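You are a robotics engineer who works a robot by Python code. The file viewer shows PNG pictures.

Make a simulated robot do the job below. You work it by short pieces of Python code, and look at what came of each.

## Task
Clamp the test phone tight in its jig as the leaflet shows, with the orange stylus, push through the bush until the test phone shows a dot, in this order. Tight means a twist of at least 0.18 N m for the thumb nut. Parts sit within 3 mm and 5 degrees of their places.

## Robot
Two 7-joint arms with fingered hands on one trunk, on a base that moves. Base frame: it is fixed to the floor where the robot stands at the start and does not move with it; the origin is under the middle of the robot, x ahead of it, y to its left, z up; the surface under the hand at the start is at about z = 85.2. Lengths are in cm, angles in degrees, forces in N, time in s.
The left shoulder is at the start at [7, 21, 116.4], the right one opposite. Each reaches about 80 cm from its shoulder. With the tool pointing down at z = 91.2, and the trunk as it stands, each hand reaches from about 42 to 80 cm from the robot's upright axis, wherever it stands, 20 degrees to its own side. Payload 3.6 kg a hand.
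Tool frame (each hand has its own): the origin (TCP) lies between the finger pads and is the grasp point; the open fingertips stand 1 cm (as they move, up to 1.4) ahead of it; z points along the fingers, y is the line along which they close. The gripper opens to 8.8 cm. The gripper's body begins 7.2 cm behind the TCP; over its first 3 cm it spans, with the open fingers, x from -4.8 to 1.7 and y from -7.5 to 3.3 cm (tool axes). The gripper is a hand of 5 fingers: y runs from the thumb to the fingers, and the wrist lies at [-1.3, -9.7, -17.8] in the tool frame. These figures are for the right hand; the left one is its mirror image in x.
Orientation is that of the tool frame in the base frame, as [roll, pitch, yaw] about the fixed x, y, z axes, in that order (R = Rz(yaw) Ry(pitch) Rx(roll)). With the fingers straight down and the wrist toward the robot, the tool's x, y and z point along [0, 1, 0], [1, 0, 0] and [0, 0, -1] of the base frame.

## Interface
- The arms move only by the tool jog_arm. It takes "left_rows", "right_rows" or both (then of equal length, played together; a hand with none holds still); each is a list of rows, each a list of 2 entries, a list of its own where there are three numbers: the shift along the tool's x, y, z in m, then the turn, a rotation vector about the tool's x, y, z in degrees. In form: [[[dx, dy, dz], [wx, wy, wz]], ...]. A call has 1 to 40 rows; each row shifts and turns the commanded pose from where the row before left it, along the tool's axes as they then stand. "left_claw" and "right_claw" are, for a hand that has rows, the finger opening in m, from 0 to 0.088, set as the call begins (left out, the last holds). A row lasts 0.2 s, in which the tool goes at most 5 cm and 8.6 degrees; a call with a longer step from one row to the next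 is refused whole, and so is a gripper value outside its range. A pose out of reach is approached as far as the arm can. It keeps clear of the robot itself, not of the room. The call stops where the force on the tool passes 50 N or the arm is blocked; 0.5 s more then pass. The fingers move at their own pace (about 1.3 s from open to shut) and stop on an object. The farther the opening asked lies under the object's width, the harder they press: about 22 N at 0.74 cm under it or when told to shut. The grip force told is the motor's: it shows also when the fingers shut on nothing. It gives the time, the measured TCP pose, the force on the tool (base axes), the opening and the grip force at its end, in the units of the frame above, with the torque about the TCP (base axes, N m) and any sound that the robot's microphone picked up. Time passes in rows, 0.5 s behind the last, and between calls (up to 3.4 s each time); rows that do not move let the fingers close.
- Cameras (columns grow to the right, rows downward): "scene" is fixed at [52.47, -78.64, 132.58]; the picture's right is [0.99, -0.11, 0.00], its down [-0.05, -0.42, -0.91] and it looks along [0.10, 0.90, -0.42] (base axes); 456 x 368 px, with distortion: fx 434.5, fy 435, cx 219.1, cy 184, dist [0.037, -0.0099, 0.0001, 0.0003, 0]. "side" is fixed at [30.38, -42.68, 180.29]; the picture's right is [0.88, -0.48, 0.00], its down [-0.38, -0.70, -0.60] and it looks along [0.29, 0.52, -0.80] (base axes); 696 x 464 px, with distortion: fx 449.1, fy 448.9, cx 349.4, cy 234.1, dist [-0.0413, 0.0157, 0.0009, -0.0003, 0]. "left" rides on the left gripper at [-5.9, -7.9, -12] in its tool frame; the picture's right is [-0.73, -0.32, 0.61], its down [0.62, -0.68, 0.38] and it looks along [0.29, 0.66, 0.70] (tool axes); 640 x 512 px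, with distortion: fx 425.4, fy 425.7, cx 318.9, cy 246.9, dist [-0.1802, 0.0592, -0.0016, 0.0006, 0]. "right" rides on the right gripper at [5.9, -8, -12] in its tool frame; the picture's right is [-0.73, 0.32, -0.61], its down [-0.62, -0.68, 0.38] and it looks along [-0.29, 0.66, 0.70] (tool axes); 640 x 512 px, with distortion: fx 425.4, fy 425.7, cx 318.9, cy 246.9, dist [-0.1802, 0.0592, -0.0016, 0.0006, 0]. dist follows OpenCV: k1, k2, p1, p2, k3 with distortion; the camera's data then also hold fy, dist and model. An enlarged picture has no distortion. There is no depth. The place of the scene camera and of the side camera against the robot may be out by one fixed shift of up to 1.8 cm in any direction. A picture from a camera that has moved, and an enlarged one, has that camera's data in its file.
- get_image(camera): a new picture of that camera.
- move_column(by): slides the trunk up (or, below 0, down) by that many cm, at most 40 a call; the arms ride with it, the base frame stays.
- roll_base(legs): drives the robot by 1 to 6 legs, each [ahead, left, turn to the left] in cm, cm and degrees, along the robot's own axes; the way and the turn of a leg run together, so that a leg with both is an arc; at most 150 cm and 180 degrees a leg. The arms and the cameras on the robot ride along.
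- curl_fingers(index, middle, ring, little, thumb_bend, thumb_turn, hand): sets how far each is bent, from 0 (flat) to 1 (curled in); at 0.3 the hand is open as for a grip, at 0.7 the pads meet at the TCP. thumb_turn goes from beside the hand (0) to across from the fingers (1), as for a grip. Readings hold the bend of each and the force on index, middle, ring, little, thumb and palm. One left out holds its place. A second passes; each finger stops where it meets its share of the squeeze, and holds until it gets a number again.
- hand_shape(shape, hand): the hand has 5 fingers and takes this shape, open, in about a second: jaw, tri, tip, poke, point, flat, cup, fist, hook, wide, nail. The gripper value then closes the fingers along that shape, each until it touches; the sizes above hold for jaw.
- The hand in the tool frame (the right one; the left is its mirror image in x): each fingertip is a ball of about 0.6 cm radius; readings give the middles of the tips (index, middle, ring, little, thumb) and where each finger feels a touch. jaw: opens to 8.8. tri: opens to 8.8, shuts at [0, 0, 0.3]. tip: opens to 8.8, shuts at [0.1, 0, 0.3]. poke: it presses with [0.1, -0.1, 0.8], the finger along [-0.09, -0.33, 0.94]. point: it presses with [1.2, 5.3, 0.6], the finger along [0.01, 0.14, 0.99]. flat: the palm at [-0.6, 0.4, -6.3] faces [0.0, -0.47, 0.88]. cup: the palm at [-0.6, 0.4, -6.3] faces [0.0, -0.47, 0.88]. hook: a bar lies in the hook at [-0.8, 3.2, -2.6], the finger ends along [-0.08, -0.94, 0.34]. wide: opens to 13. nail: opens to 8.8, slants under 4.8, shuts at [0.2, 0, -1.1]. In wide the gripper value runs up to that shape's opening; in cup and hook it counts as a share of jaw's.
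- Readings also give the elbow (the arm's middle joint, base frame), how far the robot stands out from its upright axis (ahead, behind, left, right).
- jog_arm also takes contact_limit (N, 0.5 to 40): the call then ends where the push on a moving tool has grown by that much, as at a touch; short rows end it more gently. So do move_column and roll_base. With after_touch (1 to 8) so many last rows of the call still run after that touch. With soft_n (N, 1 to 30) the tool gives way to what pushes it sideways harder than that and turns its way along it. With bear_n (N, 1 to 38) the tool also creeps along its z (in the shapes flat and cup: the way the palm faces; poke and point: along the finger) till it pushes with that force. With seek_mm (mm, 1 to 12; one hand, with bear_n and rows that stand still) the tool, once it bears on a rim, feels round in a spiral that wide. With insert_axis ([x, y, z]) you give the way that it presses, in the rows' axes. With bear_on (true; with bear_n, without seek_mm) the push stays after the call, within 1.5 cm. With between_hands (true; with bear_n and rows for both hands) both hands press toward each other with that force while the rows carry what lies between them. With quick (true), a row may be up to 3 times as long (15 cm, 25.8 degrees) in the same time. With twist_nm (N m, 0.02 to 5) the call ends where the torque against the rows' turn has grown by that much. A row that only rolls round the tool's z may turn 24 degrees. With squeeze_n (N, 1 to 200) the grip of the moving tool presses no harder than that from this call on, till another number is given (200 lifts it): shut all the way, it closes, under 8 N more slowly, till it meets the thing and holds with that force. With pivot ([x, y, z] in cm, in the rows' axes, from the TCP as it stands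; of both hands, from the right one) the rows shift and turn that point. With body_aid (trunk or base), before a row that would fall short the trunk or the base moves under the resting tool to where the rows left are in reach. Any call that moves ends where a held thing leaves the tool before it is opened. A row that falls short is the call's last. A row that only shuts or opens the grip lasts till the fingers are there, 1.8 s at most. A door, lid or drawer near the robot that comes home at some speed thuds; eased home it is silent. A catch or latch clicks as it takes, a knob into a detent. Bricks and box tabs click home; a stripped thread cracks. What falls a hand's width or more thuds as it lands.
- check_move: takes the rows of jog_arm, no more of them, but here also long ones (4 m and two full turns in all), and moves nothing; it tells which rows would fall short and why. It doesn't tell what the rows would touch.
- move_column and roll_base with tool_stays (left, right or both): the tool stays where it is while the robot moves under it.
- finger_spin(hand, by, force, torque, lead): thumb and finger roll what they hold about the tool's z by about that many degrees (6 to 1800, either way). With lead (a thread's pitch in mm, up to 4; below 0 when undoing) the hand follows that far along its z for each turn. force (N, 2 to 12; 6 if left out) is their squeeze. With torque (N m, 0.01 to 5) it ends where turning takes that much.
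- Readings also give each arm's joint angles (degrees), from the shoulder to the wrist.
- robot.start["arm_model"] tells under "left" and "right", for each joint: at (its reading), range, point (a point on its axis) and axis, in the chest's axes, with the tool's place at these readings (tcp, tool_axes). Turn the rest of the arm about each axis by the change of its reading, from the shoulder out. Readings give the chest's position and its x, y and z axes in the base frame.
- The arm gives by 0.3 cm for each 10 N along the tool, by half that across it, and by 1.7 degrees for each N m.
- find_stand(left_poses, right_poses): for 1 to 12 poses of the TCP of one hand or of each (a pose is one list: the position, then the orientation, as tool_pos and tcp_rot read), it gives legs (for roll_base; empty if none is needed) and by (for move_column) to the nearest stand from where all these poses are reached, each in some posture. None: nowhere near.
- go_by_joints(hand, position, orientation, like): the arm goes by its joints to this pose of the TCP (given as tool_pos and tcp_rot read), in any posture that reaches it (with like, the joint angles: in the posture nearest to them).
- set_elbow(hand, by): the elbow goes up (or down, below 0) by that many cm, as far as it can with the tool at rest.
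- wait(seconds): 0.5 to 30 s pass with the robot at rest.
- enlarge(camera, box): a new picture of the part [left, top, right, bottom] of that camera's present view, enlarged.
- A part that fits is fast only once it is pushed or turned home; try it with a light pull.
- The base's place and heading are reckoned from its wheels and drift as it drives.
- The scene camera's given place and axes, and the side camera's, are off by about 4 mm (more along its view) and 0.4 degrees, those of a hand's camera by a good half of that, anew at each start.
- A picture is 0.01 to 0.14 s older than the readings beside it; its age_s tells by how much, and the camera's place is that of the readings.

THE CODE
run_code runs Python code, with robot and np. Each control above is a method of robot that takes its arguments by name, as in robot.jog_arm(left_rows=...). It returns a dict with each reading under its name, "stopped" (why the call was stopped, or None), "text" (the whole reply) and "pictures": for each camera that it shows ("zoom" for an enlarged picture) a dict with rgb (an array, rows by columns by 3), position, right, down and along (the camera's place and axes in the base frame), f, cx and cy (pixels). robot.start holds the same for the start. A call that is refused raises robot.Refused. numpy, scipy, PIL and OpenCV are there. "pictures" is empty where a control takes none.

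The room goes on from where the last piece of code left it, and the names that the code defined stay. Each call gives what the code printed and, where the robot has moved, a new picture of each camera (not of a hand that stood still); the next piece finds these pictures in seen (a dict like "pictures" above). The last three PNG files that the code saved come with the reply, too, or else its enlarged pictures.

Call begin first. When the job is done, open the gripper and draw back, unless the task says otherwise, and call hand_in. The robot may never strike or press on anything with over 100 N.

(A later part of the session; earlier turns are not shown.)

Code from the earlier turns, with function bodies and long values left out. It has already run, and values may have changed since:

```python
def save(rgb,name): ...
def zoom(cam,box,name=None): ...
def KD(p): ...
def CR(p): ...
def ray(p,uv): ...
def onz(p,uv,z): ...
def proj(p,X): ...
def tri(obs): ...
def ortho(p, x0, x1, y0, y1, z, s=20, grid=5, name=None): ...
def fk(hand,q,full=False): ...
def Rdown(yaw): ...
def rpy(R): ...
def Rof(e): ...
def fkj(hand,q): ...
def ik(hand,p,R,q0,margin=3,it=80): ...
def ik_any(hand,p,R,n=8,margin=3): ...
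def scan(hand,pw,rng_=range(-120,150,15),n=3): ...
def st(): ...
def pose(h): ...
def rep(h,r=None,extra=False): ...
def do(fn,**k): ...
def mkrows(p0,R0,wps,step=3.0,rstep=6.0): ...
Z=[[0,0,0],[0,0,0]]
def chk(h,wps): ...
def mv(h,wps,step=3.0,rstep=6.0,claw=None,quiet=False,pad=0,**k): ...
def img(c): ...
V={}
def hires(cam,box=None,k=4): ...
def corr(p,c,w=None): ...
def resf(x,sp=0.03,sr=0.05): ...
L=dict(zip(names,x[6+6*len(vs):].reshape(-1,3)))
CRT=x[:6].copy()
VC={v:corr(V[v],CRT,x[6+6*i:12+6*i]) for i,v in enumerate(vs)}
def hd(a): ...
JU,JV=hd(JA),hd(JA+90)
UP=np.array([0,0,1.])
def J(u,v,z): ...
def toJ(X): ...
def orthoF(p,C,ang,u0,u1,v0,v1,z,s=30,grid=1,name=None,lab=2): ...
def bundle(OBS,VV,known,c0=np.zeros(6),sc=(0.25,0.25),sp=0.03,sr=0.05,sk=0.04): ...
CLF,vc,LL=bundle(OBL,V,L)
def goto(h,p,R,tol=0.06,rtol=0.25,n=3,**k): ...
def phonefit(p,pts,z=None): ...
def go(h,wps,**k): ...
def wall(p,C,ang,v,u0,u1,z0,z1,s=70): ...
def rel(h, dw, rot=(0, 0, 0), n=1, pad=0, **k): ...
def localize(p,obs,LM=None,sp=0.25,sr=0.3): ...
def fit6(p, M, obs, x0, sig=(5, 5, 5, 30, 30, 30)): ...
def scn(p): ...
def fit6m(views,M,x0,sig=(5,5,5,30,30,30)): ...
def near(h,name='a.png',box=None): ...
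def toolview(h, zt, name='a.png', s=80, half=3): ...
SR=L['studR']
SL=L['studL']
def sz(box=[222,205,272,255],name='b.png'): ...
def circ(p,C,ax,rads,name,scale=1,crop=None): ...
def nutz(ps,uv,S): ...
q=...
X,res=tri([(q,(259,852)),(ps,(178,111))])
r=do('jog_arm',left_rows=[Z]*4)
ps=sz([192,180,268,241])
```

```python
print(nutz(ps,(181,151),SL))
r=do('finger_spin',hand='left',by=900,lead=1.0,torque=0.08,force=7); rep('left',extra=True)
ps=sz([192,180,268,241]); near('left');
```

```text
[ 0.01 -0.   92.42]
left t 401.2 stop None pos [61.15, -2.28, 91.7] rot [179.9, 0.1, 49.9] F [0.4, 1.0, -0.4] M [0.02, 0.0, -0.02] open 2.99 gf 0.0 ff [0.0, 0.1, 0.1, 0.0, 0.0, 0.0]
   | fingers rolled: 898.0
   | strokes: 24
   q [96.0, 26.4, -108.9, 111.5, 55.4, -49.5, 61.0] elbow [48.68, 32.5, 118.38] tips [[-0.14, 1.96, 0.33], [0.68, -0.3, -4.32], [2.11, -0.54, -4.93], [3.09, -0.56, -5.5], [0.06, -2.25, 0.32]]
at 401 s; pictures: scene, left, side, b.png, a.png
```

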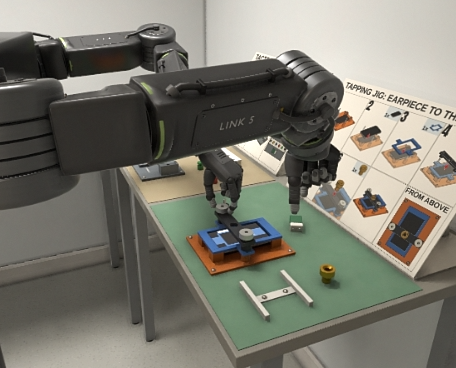

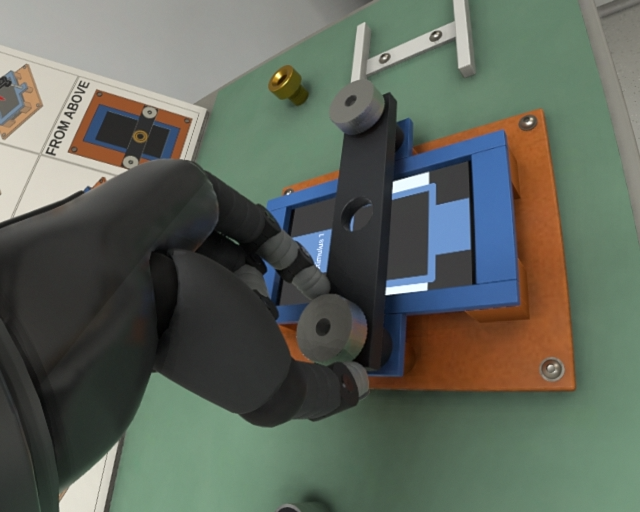

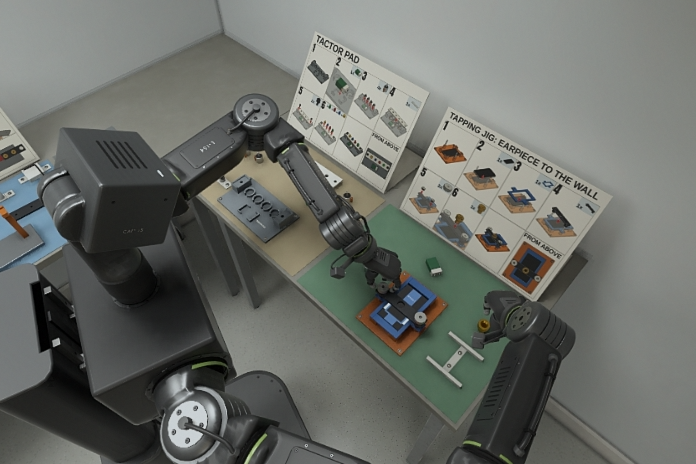

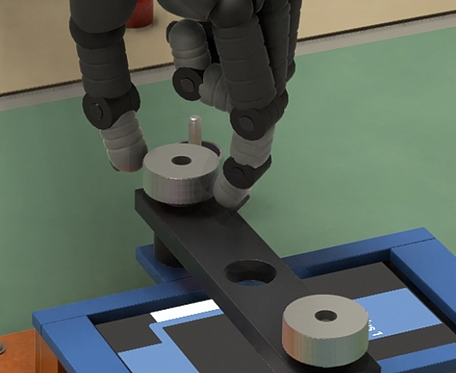

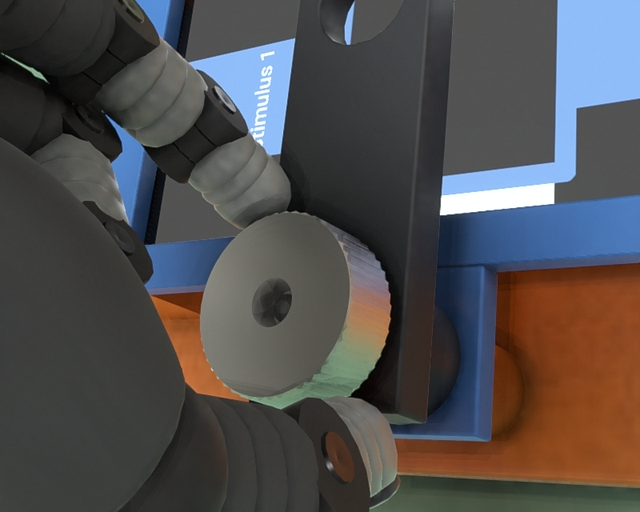

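```python
print(nutz(ps,(181,160),SL))
r=do('finger_spin',hand='left',by=600,lead=1.0,torque=0.08,force=7); rep('left',extra=True)
ps=sz([192,180,268,241]); near('left');
```

```text
[ 0.01 -0.   92.08]
left t 414.2 stop the twist at the wrist rose to the torque asked for pos [61.15, -2.29, 91.7] rot [179.9, 0.1, 49.9] F [0.1, 0.4, -0.9] M [-0.01, 0.05, -0.02] open 2.52 gf 0.2 ff [0.1, 0.1, 0.0, 0.0, 0.0, 0.0]
   | fingers rolled: 186.0
   | strokes: 5
   | stopped: the twist at the wrist rose to the torque asked for
   q [96.0, 26.4, -108.9, 111.5, 55.4, -49.5, 61.0] elbow [48.68, 32.5, 118.38] tips [[-0.8, 1.99, 0.31], [0.68, -0.3, -4.32], [2.06, -0.61, -4.86], [2.98, -0.61, -5.36], [0.81, -1.91, 0.36]]
at 414 s; pictures: scene, left, side, b.png, a.png
```

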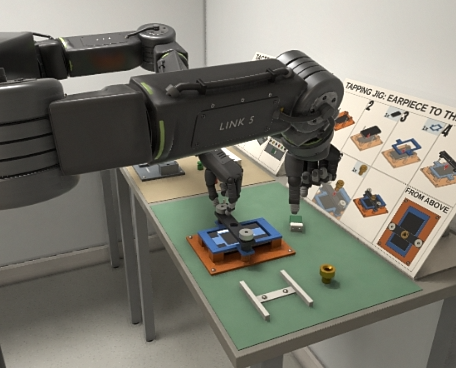

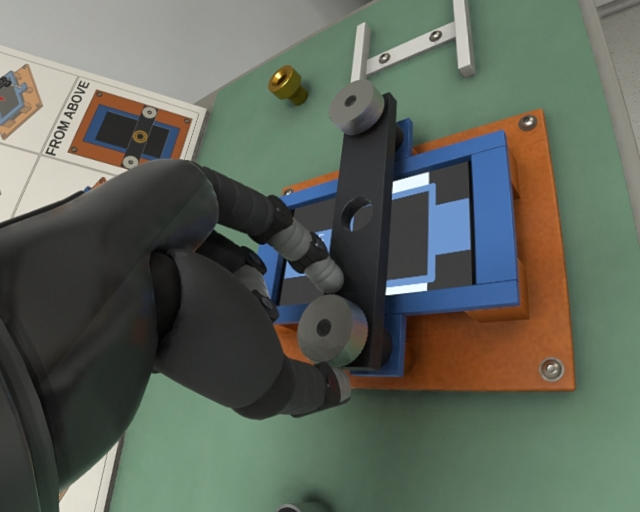

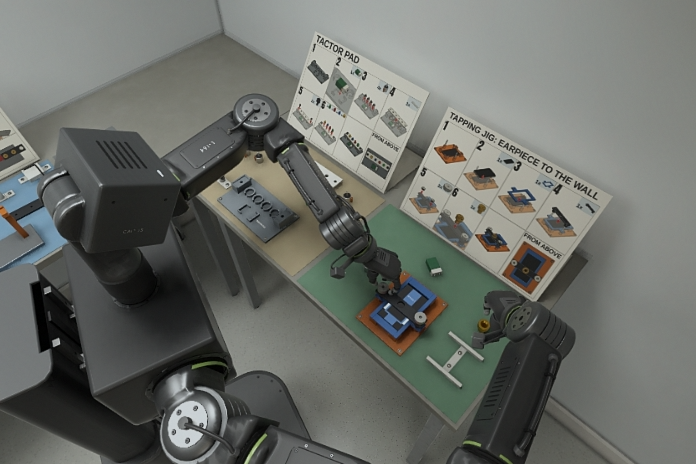

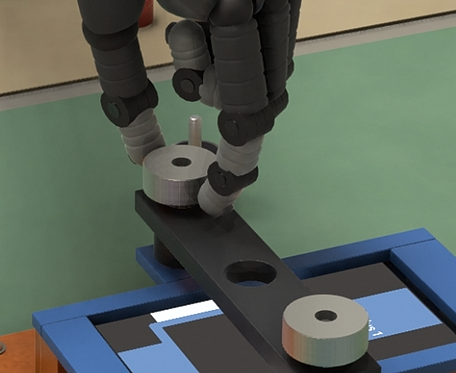

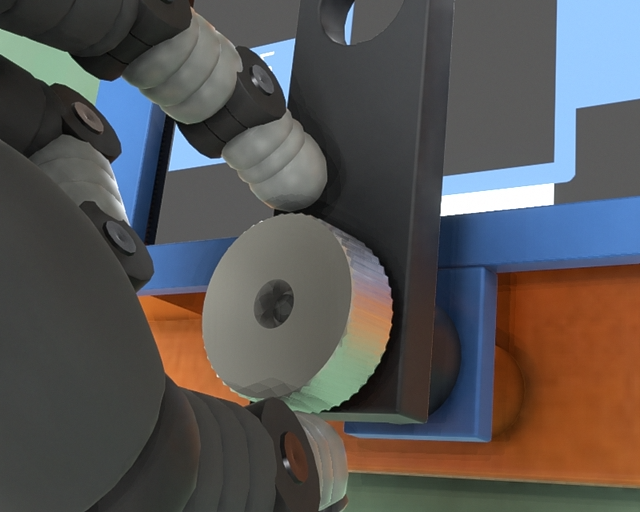

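```python
r=do('finger_spin',hand='left',by=240,lead=1.0,torque=0.24,force=12); rep('left',extra=True)
ps=sz([192,180,268,241]); near('left');
```

```text
left t 442.1 stop None pos [60.99, -2.36, 92.08] rot [180.0, 0.3, -3.0] F [-0.4, -0.3, 0.3] M [0.01, 0.01, 0.0] open 2.69 gf 0.0 ff [0.1, 0.0, 0.0, 0.0, 0.0, 0.0]
   | fingers rolled: 240.0
   | strokes: 8
   q [79.8, 27.3, -87.2, 93.6, 100.2, -56.3, -33.1] elbow [47.78, 32.58, 111.11] tips [[-0.12, 1.99, 0.29], [0.73, -0.23, -4.03], [2.07, -0.58, -4.67], [3.13, -0.69, -5.2], [-0.03, -2.04, 0.3]]
at 442 s; pictures: scene, left, side, b.png, a.png
```

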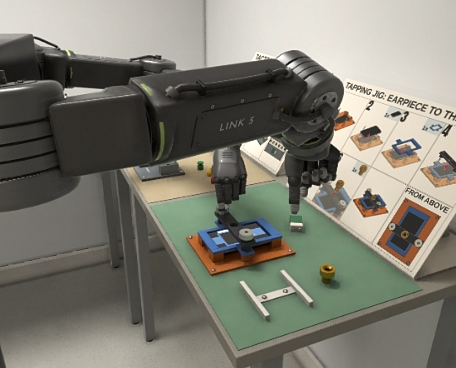

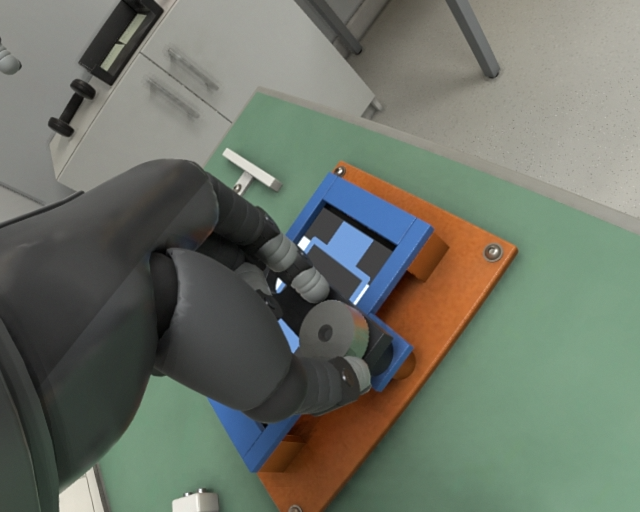

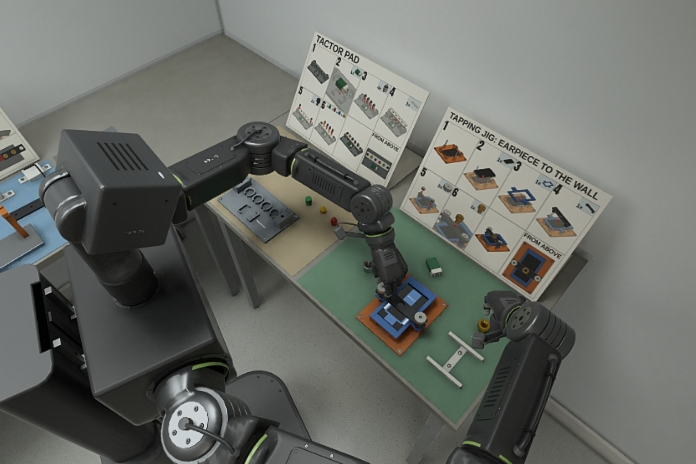

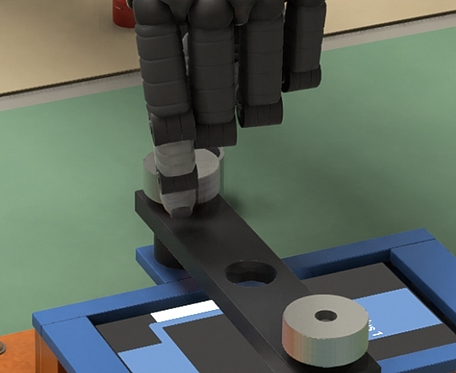

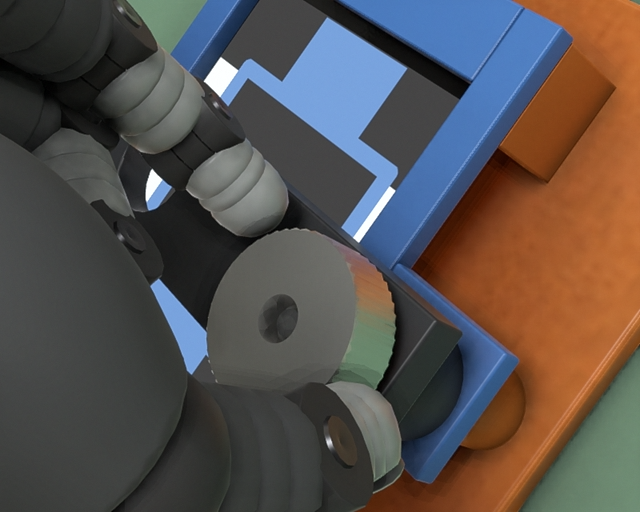

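```python
print(r['text'][-400:])
do('jog_arm',left_rows=[Z],left_claw=0.04)
p,R=pose('left')
go('left',[([61.1,-2.3,92.1],Rdown(-30))],rstep=6)
goto('left',[61.12,-2.3,91.72],Rdown(-30),step=0.2,n=2)
toolview('left',pose('left')[0][2]-92.0); ps=sz([192,180,268,241])
```

```text
1, -2.72, 0.28]]
right_joint angles: [106.9, 56.2, -103.8, 86.3, 119.9, -59.5, -36.5]
right_elbow: [38.8, -44.62, 120.77]
trunk travel left (down, up): [-69.8, 24.2]
robot x, y, heading: [13.04, 0.11, -0.0]
stands out: [62.4, 26.7, 38.8, 51.9]
chest position: [13.45, -0.09, 115.88]
chest axes: [[1.0, 0.0036, -0.0032], [-0.0036, 1.0, 0.0008], [0.0032, -0.0008, 1.0]]
fingers rolled: 240.0
strokes: 8
left t 445.7 stop None pos [61.08, -2.32, 91.98] rot [179.8, 0.1, 59.8] F [-0.9, -0.4, 0.0] M [0.02, -0.02, 0.01] open 3.8 gf 0.1 ff [0.0, 0.0, 0.1, 0.0, 0.0, 0.0]
   | left joints allow a turn about the tool's z of: [120.0, -110.0]
   err [-0.02 -0.02 -0.12] [-0.19 -0.12 -0.2 ]
left t 447.7 stop None pos [61.07, -2.19, 91.66] rot [179.9, 0.2, 60.0] F [-0.4, 0.1, 0.6] M [-0.04, 0.03, -0.02] open 3.8 gf 0.0 ff [0.1, 0.0, 0.0, 0.0, 0.1, 0.0]
   | left joints allow a turn about the tool's z of: [120.0, -110.0]
   err [-0.05  0.11 -0.06] [-0.22  0.01  0.  ]
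at 448 s; pictures: scene, left, side, a.png, b.png
```

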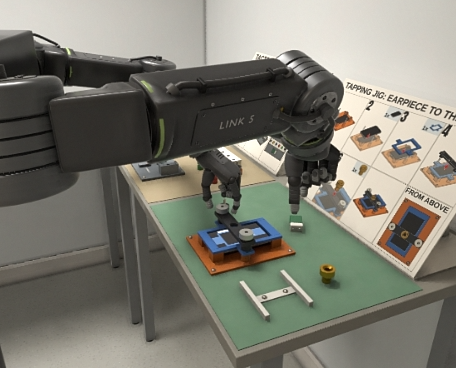

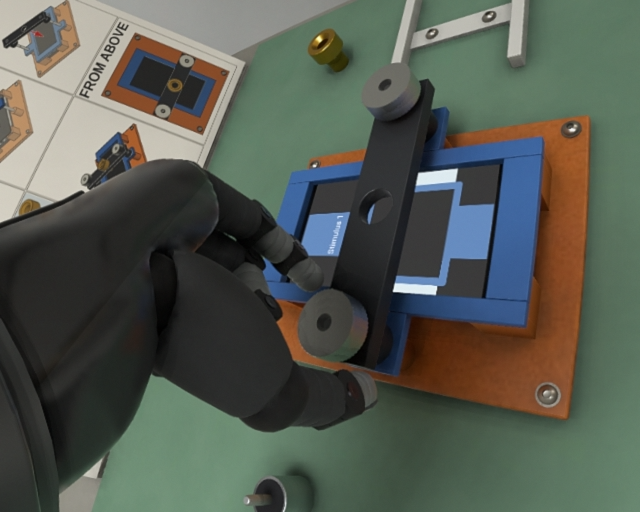

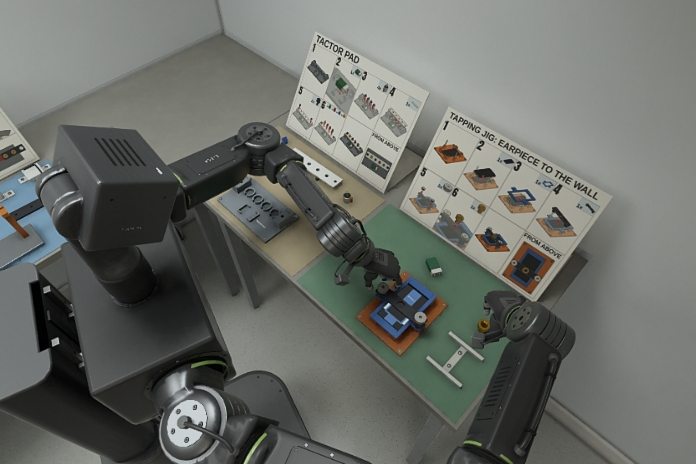

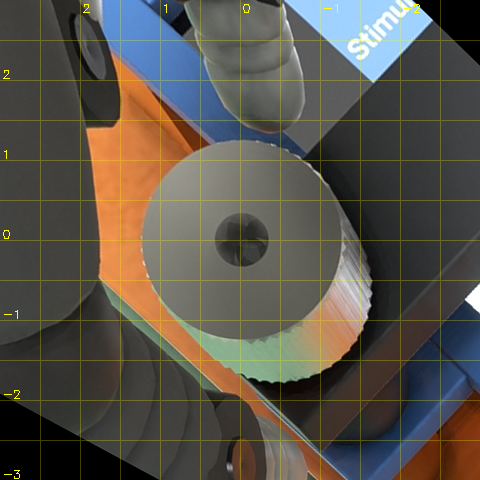

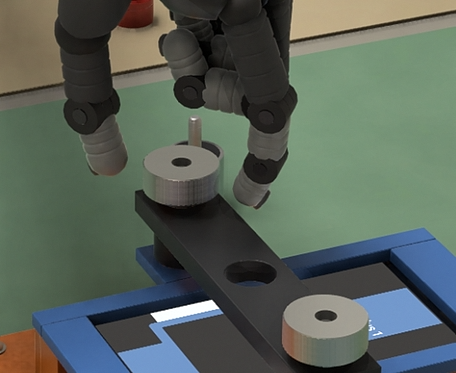

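```python
def mz(h,n=4):
    v=[]
    for i in range(n):
        r=do('wait',seconds=0.5); v.append(r[h+'_moment'])
        if 'heard' in r['text']: print([l for l in r['text'].split('\n') if 'heard' in l])
    return np.mean(v,0)
def tighten(h,target=0.24,step=4,nmax=12):
    m0=mz(h); print('base',m0)
    r=do('jog_arm',**{h+'_rows':[Z],h+'_claw':0.0},squeeze_n=24); r=do('jog_arm',**{h+'_rows':[Z]*3}); rep(h,extra=True); print(r.get(h+'_touch'))
    for i in range(nmax):
        r=do('jog_arm',**{h+'_rows':[[[0,0,0],[0,0,step/2]]]*2}); m1=r[h+'_moment'][2]
        if 'heard' in r['text']: print([l for l in r['text'].split('\n') if 'heard' in l])
        m=mz(h,2); r=st(); t=np.array(r[h+'_fingertips'])
        print(i,'yaw',r[h+'_tcp_rot'][2],'z',r[h+'_tool_pos'][2],'Mz',m1,m,'F',r[h+'_contact_force'],'ff',r[h+'_finger forces'],t[0],t[4])
        if (m1+2*m[2])/3>=target: return True
        if r[h+'_finger forces'][4]<8: return False
    return False
ok=tighten('left'); print(ok)
near('left');
```

```text
base [-0.01  0.01  0.  ]
left t 452.1 stop None pos [61.07, -2.19, 91.62] rot [179.9, 0.2, 60.0] F [-0.3, -0.1, -0.5] M [0.0, -0.01, 0.07] open 1.89 gf 22.1 ff [19.4, 0.0, 0.0, 0.0, 19.9, 0.0]
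   | left joints allow a turn about the tool's z of: [120.0, -110.0]
   q [78.5, 27.3, -90.6, 112.7, 46.0, -68.7, 62.1] elbow [48.02, 32.66, 110.87] tips [[0.04, 1.54, 0.26], [0.71, -0.16, -4.92], [2.14, -0.54, -5.36], [3.06, -0.42, -5.95], [-0.09, -1.53, 0.23]]
[[-0.01, 1.42, 0.32], None, None, None, [-0.02, -1.2, 0.17]]
0 yaw 56.0 z 91.68 Mz 0.07 [ 0.   -0.02  0.07] F [1.5, 3.0, 0.7] ff [19.2, 0.0, 0.0, 0.1, 19.0, 0.1] [0.04 1.54 0.26] [ 0.09 -1.5   0.25]
1 yaw 52.2 z 91.62 Mz 0.13 [-0.   -0.01  0.1 ] F [2.2, 2.5, 0.3] ff [20.1, 0.0, 0.1, 0.1, 18.9, 0.1] [0.04 1.54 0.26] [ 0.12 -1.56  0.19]
2 yaw 48.3 z 91.64 Mz 0.2 [ 0.01 -0.01  0.15] F [4.3, 4.1, 0.3] ff [21.4, 0.1, 0.1, 0.0, 18.7, 0.0] [0.04 1.54 0.26] [ 0.02 -1.52  0.19]
3 yaw 44.4 z 91.72 Mz 0.15 [-0.01 -0.04  0.15] F [2.8, 3.6, -0.1] ff [22.1, 0.0, 0.0, 0.0, 19.9, 0.1] [0.04 1.54 0.26] [-0.08 -1.41  0.24]
4 yaw 40.2 z 91.72 Mz 0.18 [-0.01 -0.01  0.18] F [3.8, 3.7, 0.2] ff [21.9, 0.1, 0.0, 0.0, 19.7, 0.0] [0.04 1.54 0.26] [-0.01 -1.34  0.25]
5 yaw 36.2 z 91.71 Mz 0.2 [ 0.01 -0.03  0.18] F [5.1, 3.0, -0.6] ff [22.1, 0.0, 0.0, 0.0, 19.5, 0.0] [0.04 1.54 0.26] [-0.01 -1.34  0.25]
6 yaw 32.5 z 91.56 Mz 0.2 [-0.03 -0.01  0.18] F [4.9, 2.5, -0.2] ff [22.4, 0.0, 0.1, 0.0, 19.6, 0.1] [0.04 1.54 0.26] [-0.01 -1.34  0.25]
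7 yaw 28.5 z 91.73 Mz 0.24 [ 0.01 -0.01  0.23] F [5.8, 4.6, -0.4] ff [22.4, 0.1, 0.0, 0.0, 20.2, 0.0] [0.04 1.54 0.26] [-0.01 -1.34  0.25]
8 yaw 24.2 z 91.64 Mz 0.16 [-0.04 -0.03  0.17] F [2.1, -0.2, 0.1] ff [21.4, 0.0, 0.0, 0.0, 19.5, 0.0] [0.04 1.54 0.26] [ 0.03 -1.47  0.24]
9 yaw 20.2 z 91.52 Mz 0.17 [ 0.   -0.04  0.17] F [2.6, -1.6, 0.1] ff [21.5, 0.1, 0.1, 0.0, 19.2, 0.1] [0.04 1.54 0.26] [-0.01 -1.49  0.19]
10 yaw 16.3 z 91.54 Mz 0.22 [-0.02 -0.03  0.2 ] F [4.9, -2.4, -0.2] ff [22.8, 0.1, 0.1, 0.1, 19.3, 0.0] [0.03 1.67 0.31] [-0.11 -1.56  0.17]
11 yaw 12.0 z 91.7 Mz 0.1 [-0.04 -0.04  0.07] F [10.2, -15.5, 1.0] ff [24.2, 0.1, 0.1, 0.0, 0.0, 0.1] [0.02 1.12 0.27] [ 0.43  0.93 -0.66]
False
at 475 s; pictures: scene, left, side, a.png
```

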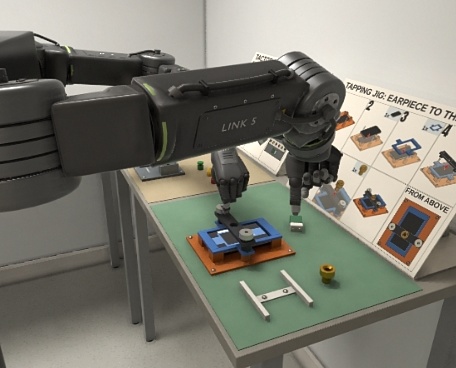

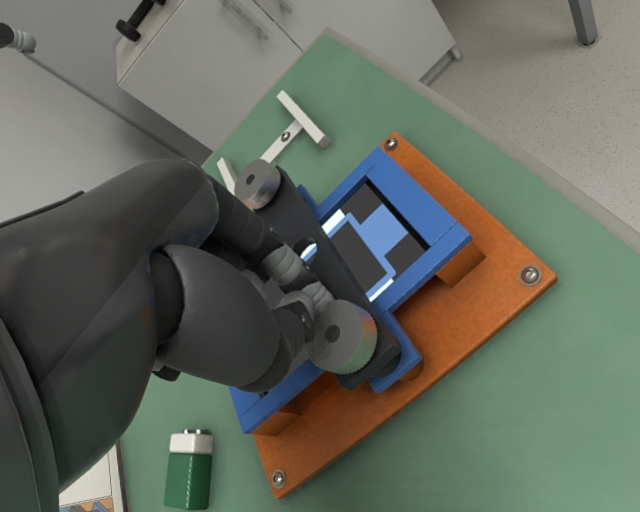

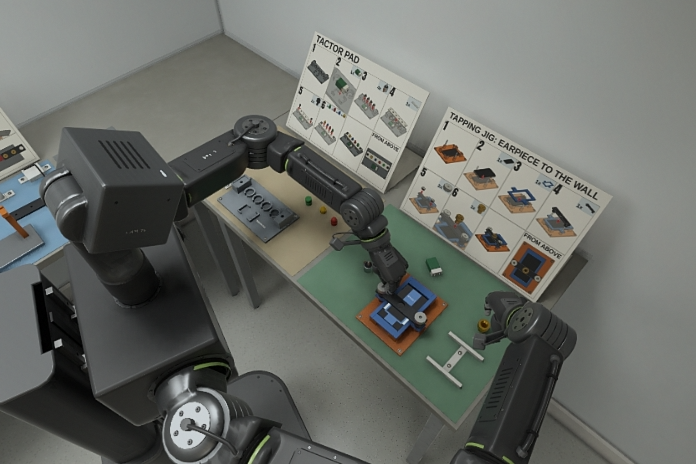

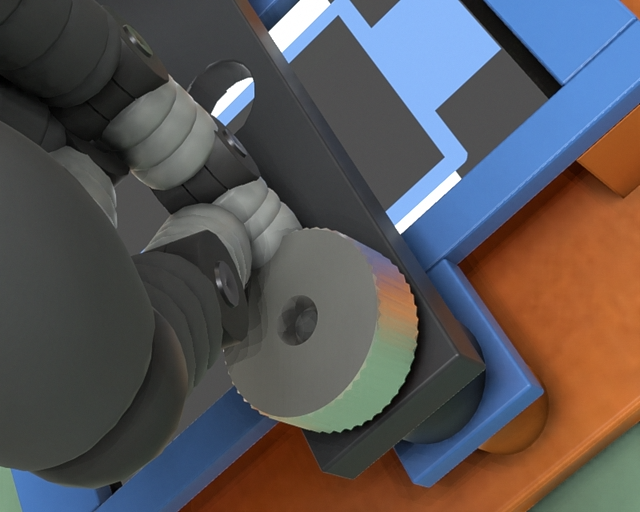

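```python
r=do('jog_arm',left_rows=[Z],left_claw=0.045); rep('left',extra=True)
rel('left',2.5*UP,n=4,contact_limit=4)
r=do('hand_shape',shape='tri',hand='left'); r=do('jog_arm',left_rows=[Z],left_claw=0.04); rep('left',extra=True)
go('left',[([61.05,-2.25,94],Rdown(10))],rstep=6)
goto('left',[61.05,-2.25,91.62],Rdown(10),step=0.3,n=2,contact_limit=3)
toolview('left',pose('left')[0][2]-92.0); ps=sz([192,180,268,241])
```

```text
left t 477.2 stop None pos [61.4, -2.76, 91.89] rot [179.7, 0.0, 12.0] F [1.4, 0.4, -0.1] M [0.03, -0.01, -0.03] open 5.12 gf 0.0 ff [0.0, 0.1, 0.1, 0.0, 0.1, 0.1]
   | left joints allow a turn about the tool's z of: [70.0, -150.0]
   q [81.4, 29.4, -91.1, 99.5, 87.7, -49.0, -10.1] elbow [47.56, 33.64, 112.15] tips [[0.04, 2.86, 0.41], [0.73, -0.29, -4.03], [2.07, -0.61, -4.67], [3.0, -0.66, -5.23], [-0.04, -3.25, 0.35]]
left t 478.7 stop None pos [61.04, -2.14, 94.22] rot [179.7, 0.0, 12.0] F [-0.7, 0.5, 0.2] M [0.01, 0.01, 0.03] open 4.62 gf 0.0 ff [0.0, 0.0, 0.0, 0.0, 0.0, 0.1]
   | left joints allow a turn about the tool's z of: [70.0, -150.0]
left t 481.0 stop None pos [61.03, -2.13, 94.21] rot [179.7, 0.0, 12.0] F [-0.4, -0.9, 0.1] M [0.02, -0.02, 0.01] open 4.0 gf 0.1 ff [0.0, 0.1, 0.1, 0.0, 0.0, 0.0]
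   | left joints allow a turn about the tool's z of: [70.0, -150.0]
   q [83.3, 30.5, -89.5, 101.3, 89.3, -51.2, -9.4] elbow [47.29, 34.35, 113.13] tips [[-0.71, 2.58, 0.41], [0.71, 2.47, 0.29], [2.07, -0.58, -4.59], [3.07, -0.7, -5.22], [-0.08, -2.7, 0.28]]
left t 484.5 stop None pos [61.11, -2.36, 93.93] rot [-179.7, -0.5, 100.1] F [-0.7, 0.0, -0.1] M [0.0, -0.04, 0.01] open 3.9 gf 0.0 ff [0.0, 0.1, 0.0, 0.0, 0.0, 0.0]
   | left joints allow a turn about the tool's z of: [70.0, -60.0]
   err [ 0.06 -0.11 -0.07] [0.44 0.38 0.1 ]
left t 487.5 stop None pos [61.14, -2.24, 91.54] rot [-179.9, 0.3, 99.9] F [-0.6, -0.5, 0.3] M [0.0, 0.01, 0.03] open 3.9 gf 0.1 ff [0.0, 0.1, 0.0, 0.0, 0.0, 0.0]
   | left joints allow a turn about the tool's z of: [70.0, -70.0]
   err [ 0.09  0.01 -0.08] [-0.31  0.05 -0.1 ]
at 488 s; pictures: scene, left, side, a.png, b.png
```

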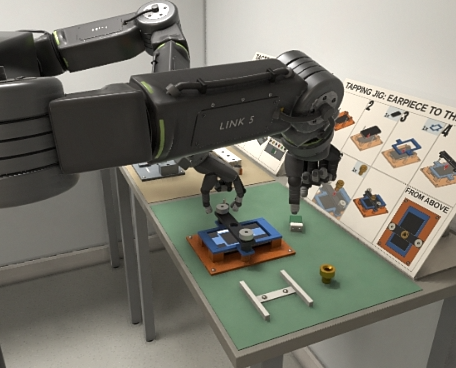

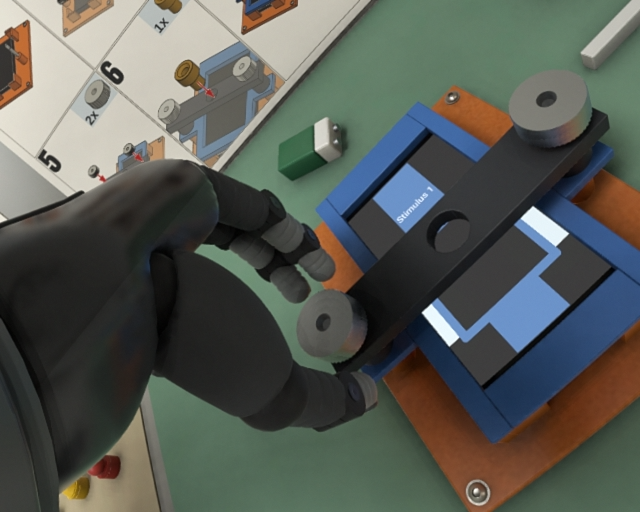

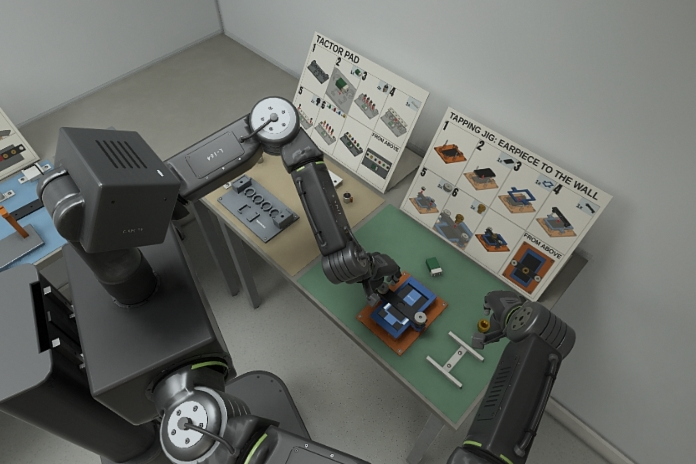

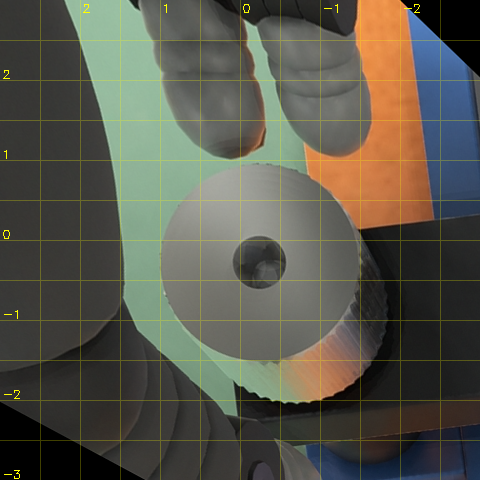

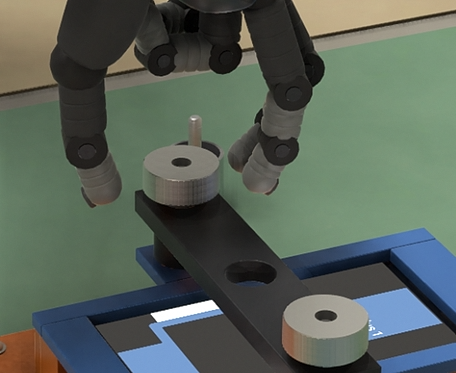

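```python
rel('left',-0.18*hd(10)-0.2*hd(100),pad=1)
def tighten(h,target=0.24,step=4,nmax=10,sq=22):
    m0=mz(h,3); print('base',m0)
    r=do('jog_arm',**{h+'_rows':[Z],h+'_claw':0.0},squeeze_n=sq); r=do('jog_arm',**{h+'_rows':[Z]*3}); rep(h,extra=True); print(r.get(h+'_touch'))
    F=np.array(r[h+'_mean force'])
    for i in range(nmax):
        P,R=pose(h); d=R.T@F*0.012; d[2]=0; d=np.clip(d,-0.08,0.08)/100/2
        r=do('jog_arm',**{h+'_rows':[[d.tolist(),[0,0,step/2]]]*2+[Z]*2}); m1=r[h+'_moment'][2]
        if 'heard' in r['text']: print([l for l in r['text'].split('\n') if 'heard' in l])
        F=np.array(r[h+'_mean force'])
        m=mz(h,2); r=st(); t=np.array(r[h+'_fingertips'])
        print(i,'yaw',r[h+'_tcp_rot'][2],'z',r[h+'_tool_pos'][2],'Mz',m1,m,'F',F,'ff',r[h+'_finger forces'],t[0],t[1],t[4])
        if (m1+2*m[2])/3>=target: print('confirm',mz(h,4)); return True
        if r[h+'_finger forces'][4]<8: return False
    return False
ok=tighten('left'); print(ok)
near('left')
r=do('jog_arm',left_rows=[Z],left_claw=0.042); rep('left')
```

```text
left t 488.1 stop None pos [60.98, -2.41, 91.6] rot [-179.7, 0.3, 100.1] F [-0.8, 0.0, -0.2] M [0.01, -0.01, 0.02] open 3.9 gf 0.0 ff [0.0, 0.0, 0.0, 0.0, 0.0, 0.0]
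   | left joints allow a turn about the tool's z of: [70.0, -70.0]
base [ 0.02 -0.01  0.  ]
left t 492.2 stop None pos [61.01, -2.45, 91.56] rot [-179.8, 0.3, 100.1] F [1.0, -2.6, 0.5] M [0.01, 0.01, 0.0] open 1.69 gf 21.7 ff [9.5, 11.1, 0.1, 0.1, 19.0, 0.0]
   | left joints allow a turn about the tool's z of: [70.0, -70.0]
   q [105.4, 8.6, -118.3, 108.6, 60.2, -74.7, 118.9] elbow [49.69, 23.2, 123.19] tips [[-0.88, 1.42, 0.25], [0.76, 1.59, 0.31], [2.12, -0.42, -5.47], [3.09, -0.5, -5.91], [-0.08, -1.41, 0.2]]
[[-0.7, 1.18, 0.34], [0.56, 1.37, 0.31], None, None, [0.07, -1.11, 0.23]]
0 yaw 96.4 z 91.59 Mz 0.1 [0.03 0.01 0.07] F [ 2.04 -1.28  0.26] ff [10.3, 11.4, 0.1, 0.0, 18.2, 0.0] [-0.88  1.42  0.25] [0.76 1.59 0.31] [-0.21 -1.47  0.19]
1 yaw 92.1 z 91.42 Mz 0.11 [-0.01 -0.03  0.1 ] F [ 0.29  0.03 -0.17] ff [8.6, 12.3, 0.1, 0.0, 20.2, 0.1] [-0.88  1.42  0.25] [0.92 1.59 0.25] [-0.21 -1.47  0.19]
2 yaw 88.4 z 91.52 Mz 0.14 [ 0.01 -0.05  0.14] F [ 1.31 -2.48  0.15] ff [12.6, 15.1, 0.1, 0.0, 20.3, 0.0] [-0.65  1.42  0.27] [0.83 1.55 0.3 ] [ 0.14 -1.42  0.22]
3 yaw 84.2 z 91.6 Mz 0.18 [ 0.   -0.01  0.12] F [-0.68  0.13 -0.23] ff [10.0, 13.9, 0.0, 0.1, 20.3, 0.0] [-0.65  1.42  0.27] [0.83 1.55 0.3 ] [ 0.1  -1.48  0.19]
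4 yaw 80.4 z 91.58 Mz 0.2 [0.01 0.01 0.2 ] F [ 1.15  1.52 -1.27] ff [11.6, 14.8, 0.1, 0.1, 19.4, 0.0] [-0.65  1.42  0.27] [0.83 1.55 0.3 ] [-0.01 -1.52  0.23]
5 yaw 76.2 z 91.59 Mz 0.15 [ 0.   -0.03  0.15] F [ 2.95 -0.57 -0.38] ff [9.5, 12.5, 0.0, 0.0, 19.3, 0.0] [-0.65  1.42  0.27] [0.8  1.59 0.22] [-0.09 -1.45  0.25]
6 yaw 72.2 z 91.51 Mz 0.11 [-0.06 -0.06  0.14] F [-0.11 -3.1   0.08] ff [6.4, 12.8, 0.1, 0.0, 19.1, 0.1] [-0.8   1.16  0.26] [0.8  1.59 0.22] [ 0.03 -1.5   0.17]
7 yaw 68.4 z 91.44 Mz 0.14 [-0.01  0.01  0.12] F [-1.08 -1.66 -0.04] ff [5.6, 13.4, 0.0, 0.0, 20.0, 0.0] [-0.79  1.08  0.22] [0.75 1.54 0.26] [-0.1  -1.5   0.14]
8 yaw 64.2 z 91.47 Mz 0.13 [-0.03 -0.01  0.15] F [-3.48 -2.03 -0.96] ff [5.6, 13.7, 0.0, 0.0, 22.1, 0.0] [-0.82  1.23  0.21] [0.77 1.61 0.21] [-0.16 -1.46  0.28]
9 yaw 60.5 z 91.62 Mz 0.24 [0.01 0.01 0.26] F [-4.91 -2.36  0.01] ff [5.4, 13.4, 0.0, 0.0, 23.6, 0.0] [-0.82  1.23  0.21] [0.82 1.48 0.14] [-0.16 -1.52  0.19]
confirm [-0.02 -0.    0.22]
True
left t 517.6 stop None pos [60.98, -2.68, 91.4] rot [-180.0, 0.3, 59.9] F [1.0, 0.2, 0.0] M [0.01, -0.02, 0.0] open 4.25 gf 0.0 ff [0.1, 0.0, 0.0, 0.1, 0.1, 0.1]
   | left joints allow a turn about the tool's z of: [30.0, -110.0]
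at 518 s; pictures: scene, left, side, a.png
```

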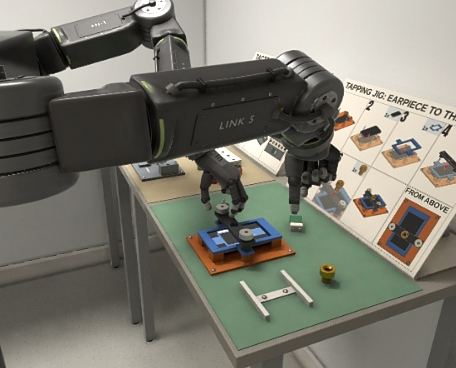

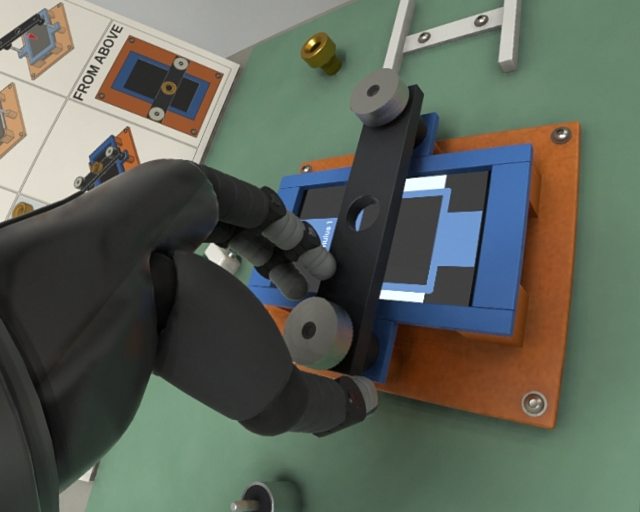

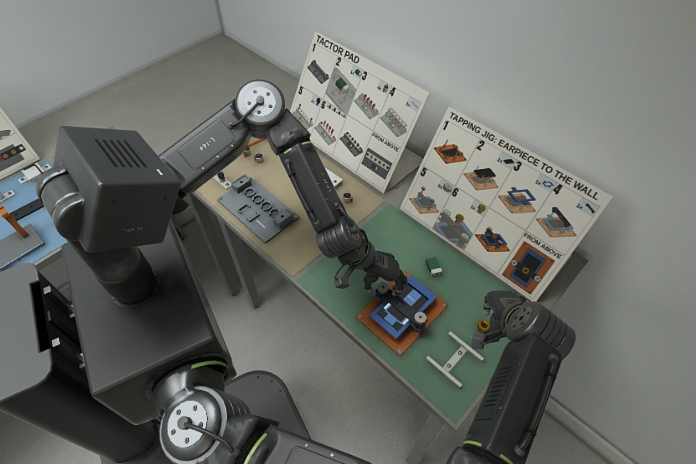

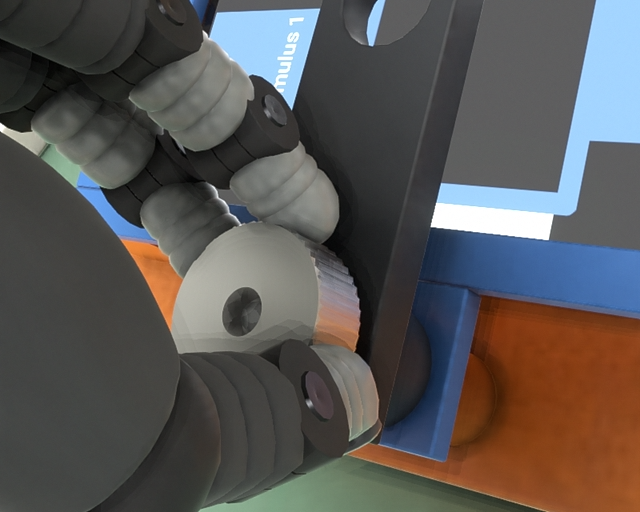

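```python
rel('left',2.5*UP,n=4,contact_limit=4)
go('left',[([60.95,-2.4,94],Rdown(20))],rstep=6)
goto('left',[60.95,-2.4,91.68],Rdown(20),step=0.3,n=2,contact_limit=3)
toolview('left',pose('left')[0][2]-92.0)
pp=corr(img('right'),CRT); c=proj(pp,[SL[0],SL[1],91.5])[0]; BOXR=[int(c[0]-53),int(max(0,c[1]-42)),int(c[0]+53),int(max(0,c[1]-42))+85]; print(BOXR)
pr=corr(zoom('right',BOXR,'b.png'),CRT)
```

```text
left t 519.1 stop None pos [60.93, -2.57, 94.06] rot [-180.0, 0.3, 59.9] F [-0.4, 0.9, -1.2] M [0.0, 0.0, -0.01] open 4.25 gf 0.1 ff [0.1, 0.1, 0.0, 0.0, 0.0, 0.0]
   | left joints allow a turn about the tool's z of: [20.0, -100.0]
left t 521.5 stop None pos [61.02, -2.36, 93.84] rot [179.8, 0.1, 110.2] F [0.0, -0.5, 0.5] M [0.02, 0.05, -0.02] open 4.25 gf 0.1 ff [0.0, 0.1, 0.0, 0.0, 0.0, 0.1]
   | left joints allow a turn about the tool's z of: [70.0, -50.0]
   err [ 0.07  0.04 -0.16] [-0.03 -0.22  0.2 ]
left t 525.1 stop None pos [60.92, -2.43, 91.74] rot [-179.8, 0.3, 110.0] F [0.2, -0.1, -0.2] M [-0.03, -0.02, 0.02] open 4.25 gf 0.1 ff [0.1, 0.0, 0.1, 0.0, 0.0, 0.1]
   | left joints allow a turn about the tool's z of: [80.0, -60.0]
   err [-0.03 -0.03  0.06] [-0.35  0.09 -0.  ]
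[37, 15, 143, 100]
at 525 s; pictures: scene, left, side, a.png, b.png
```

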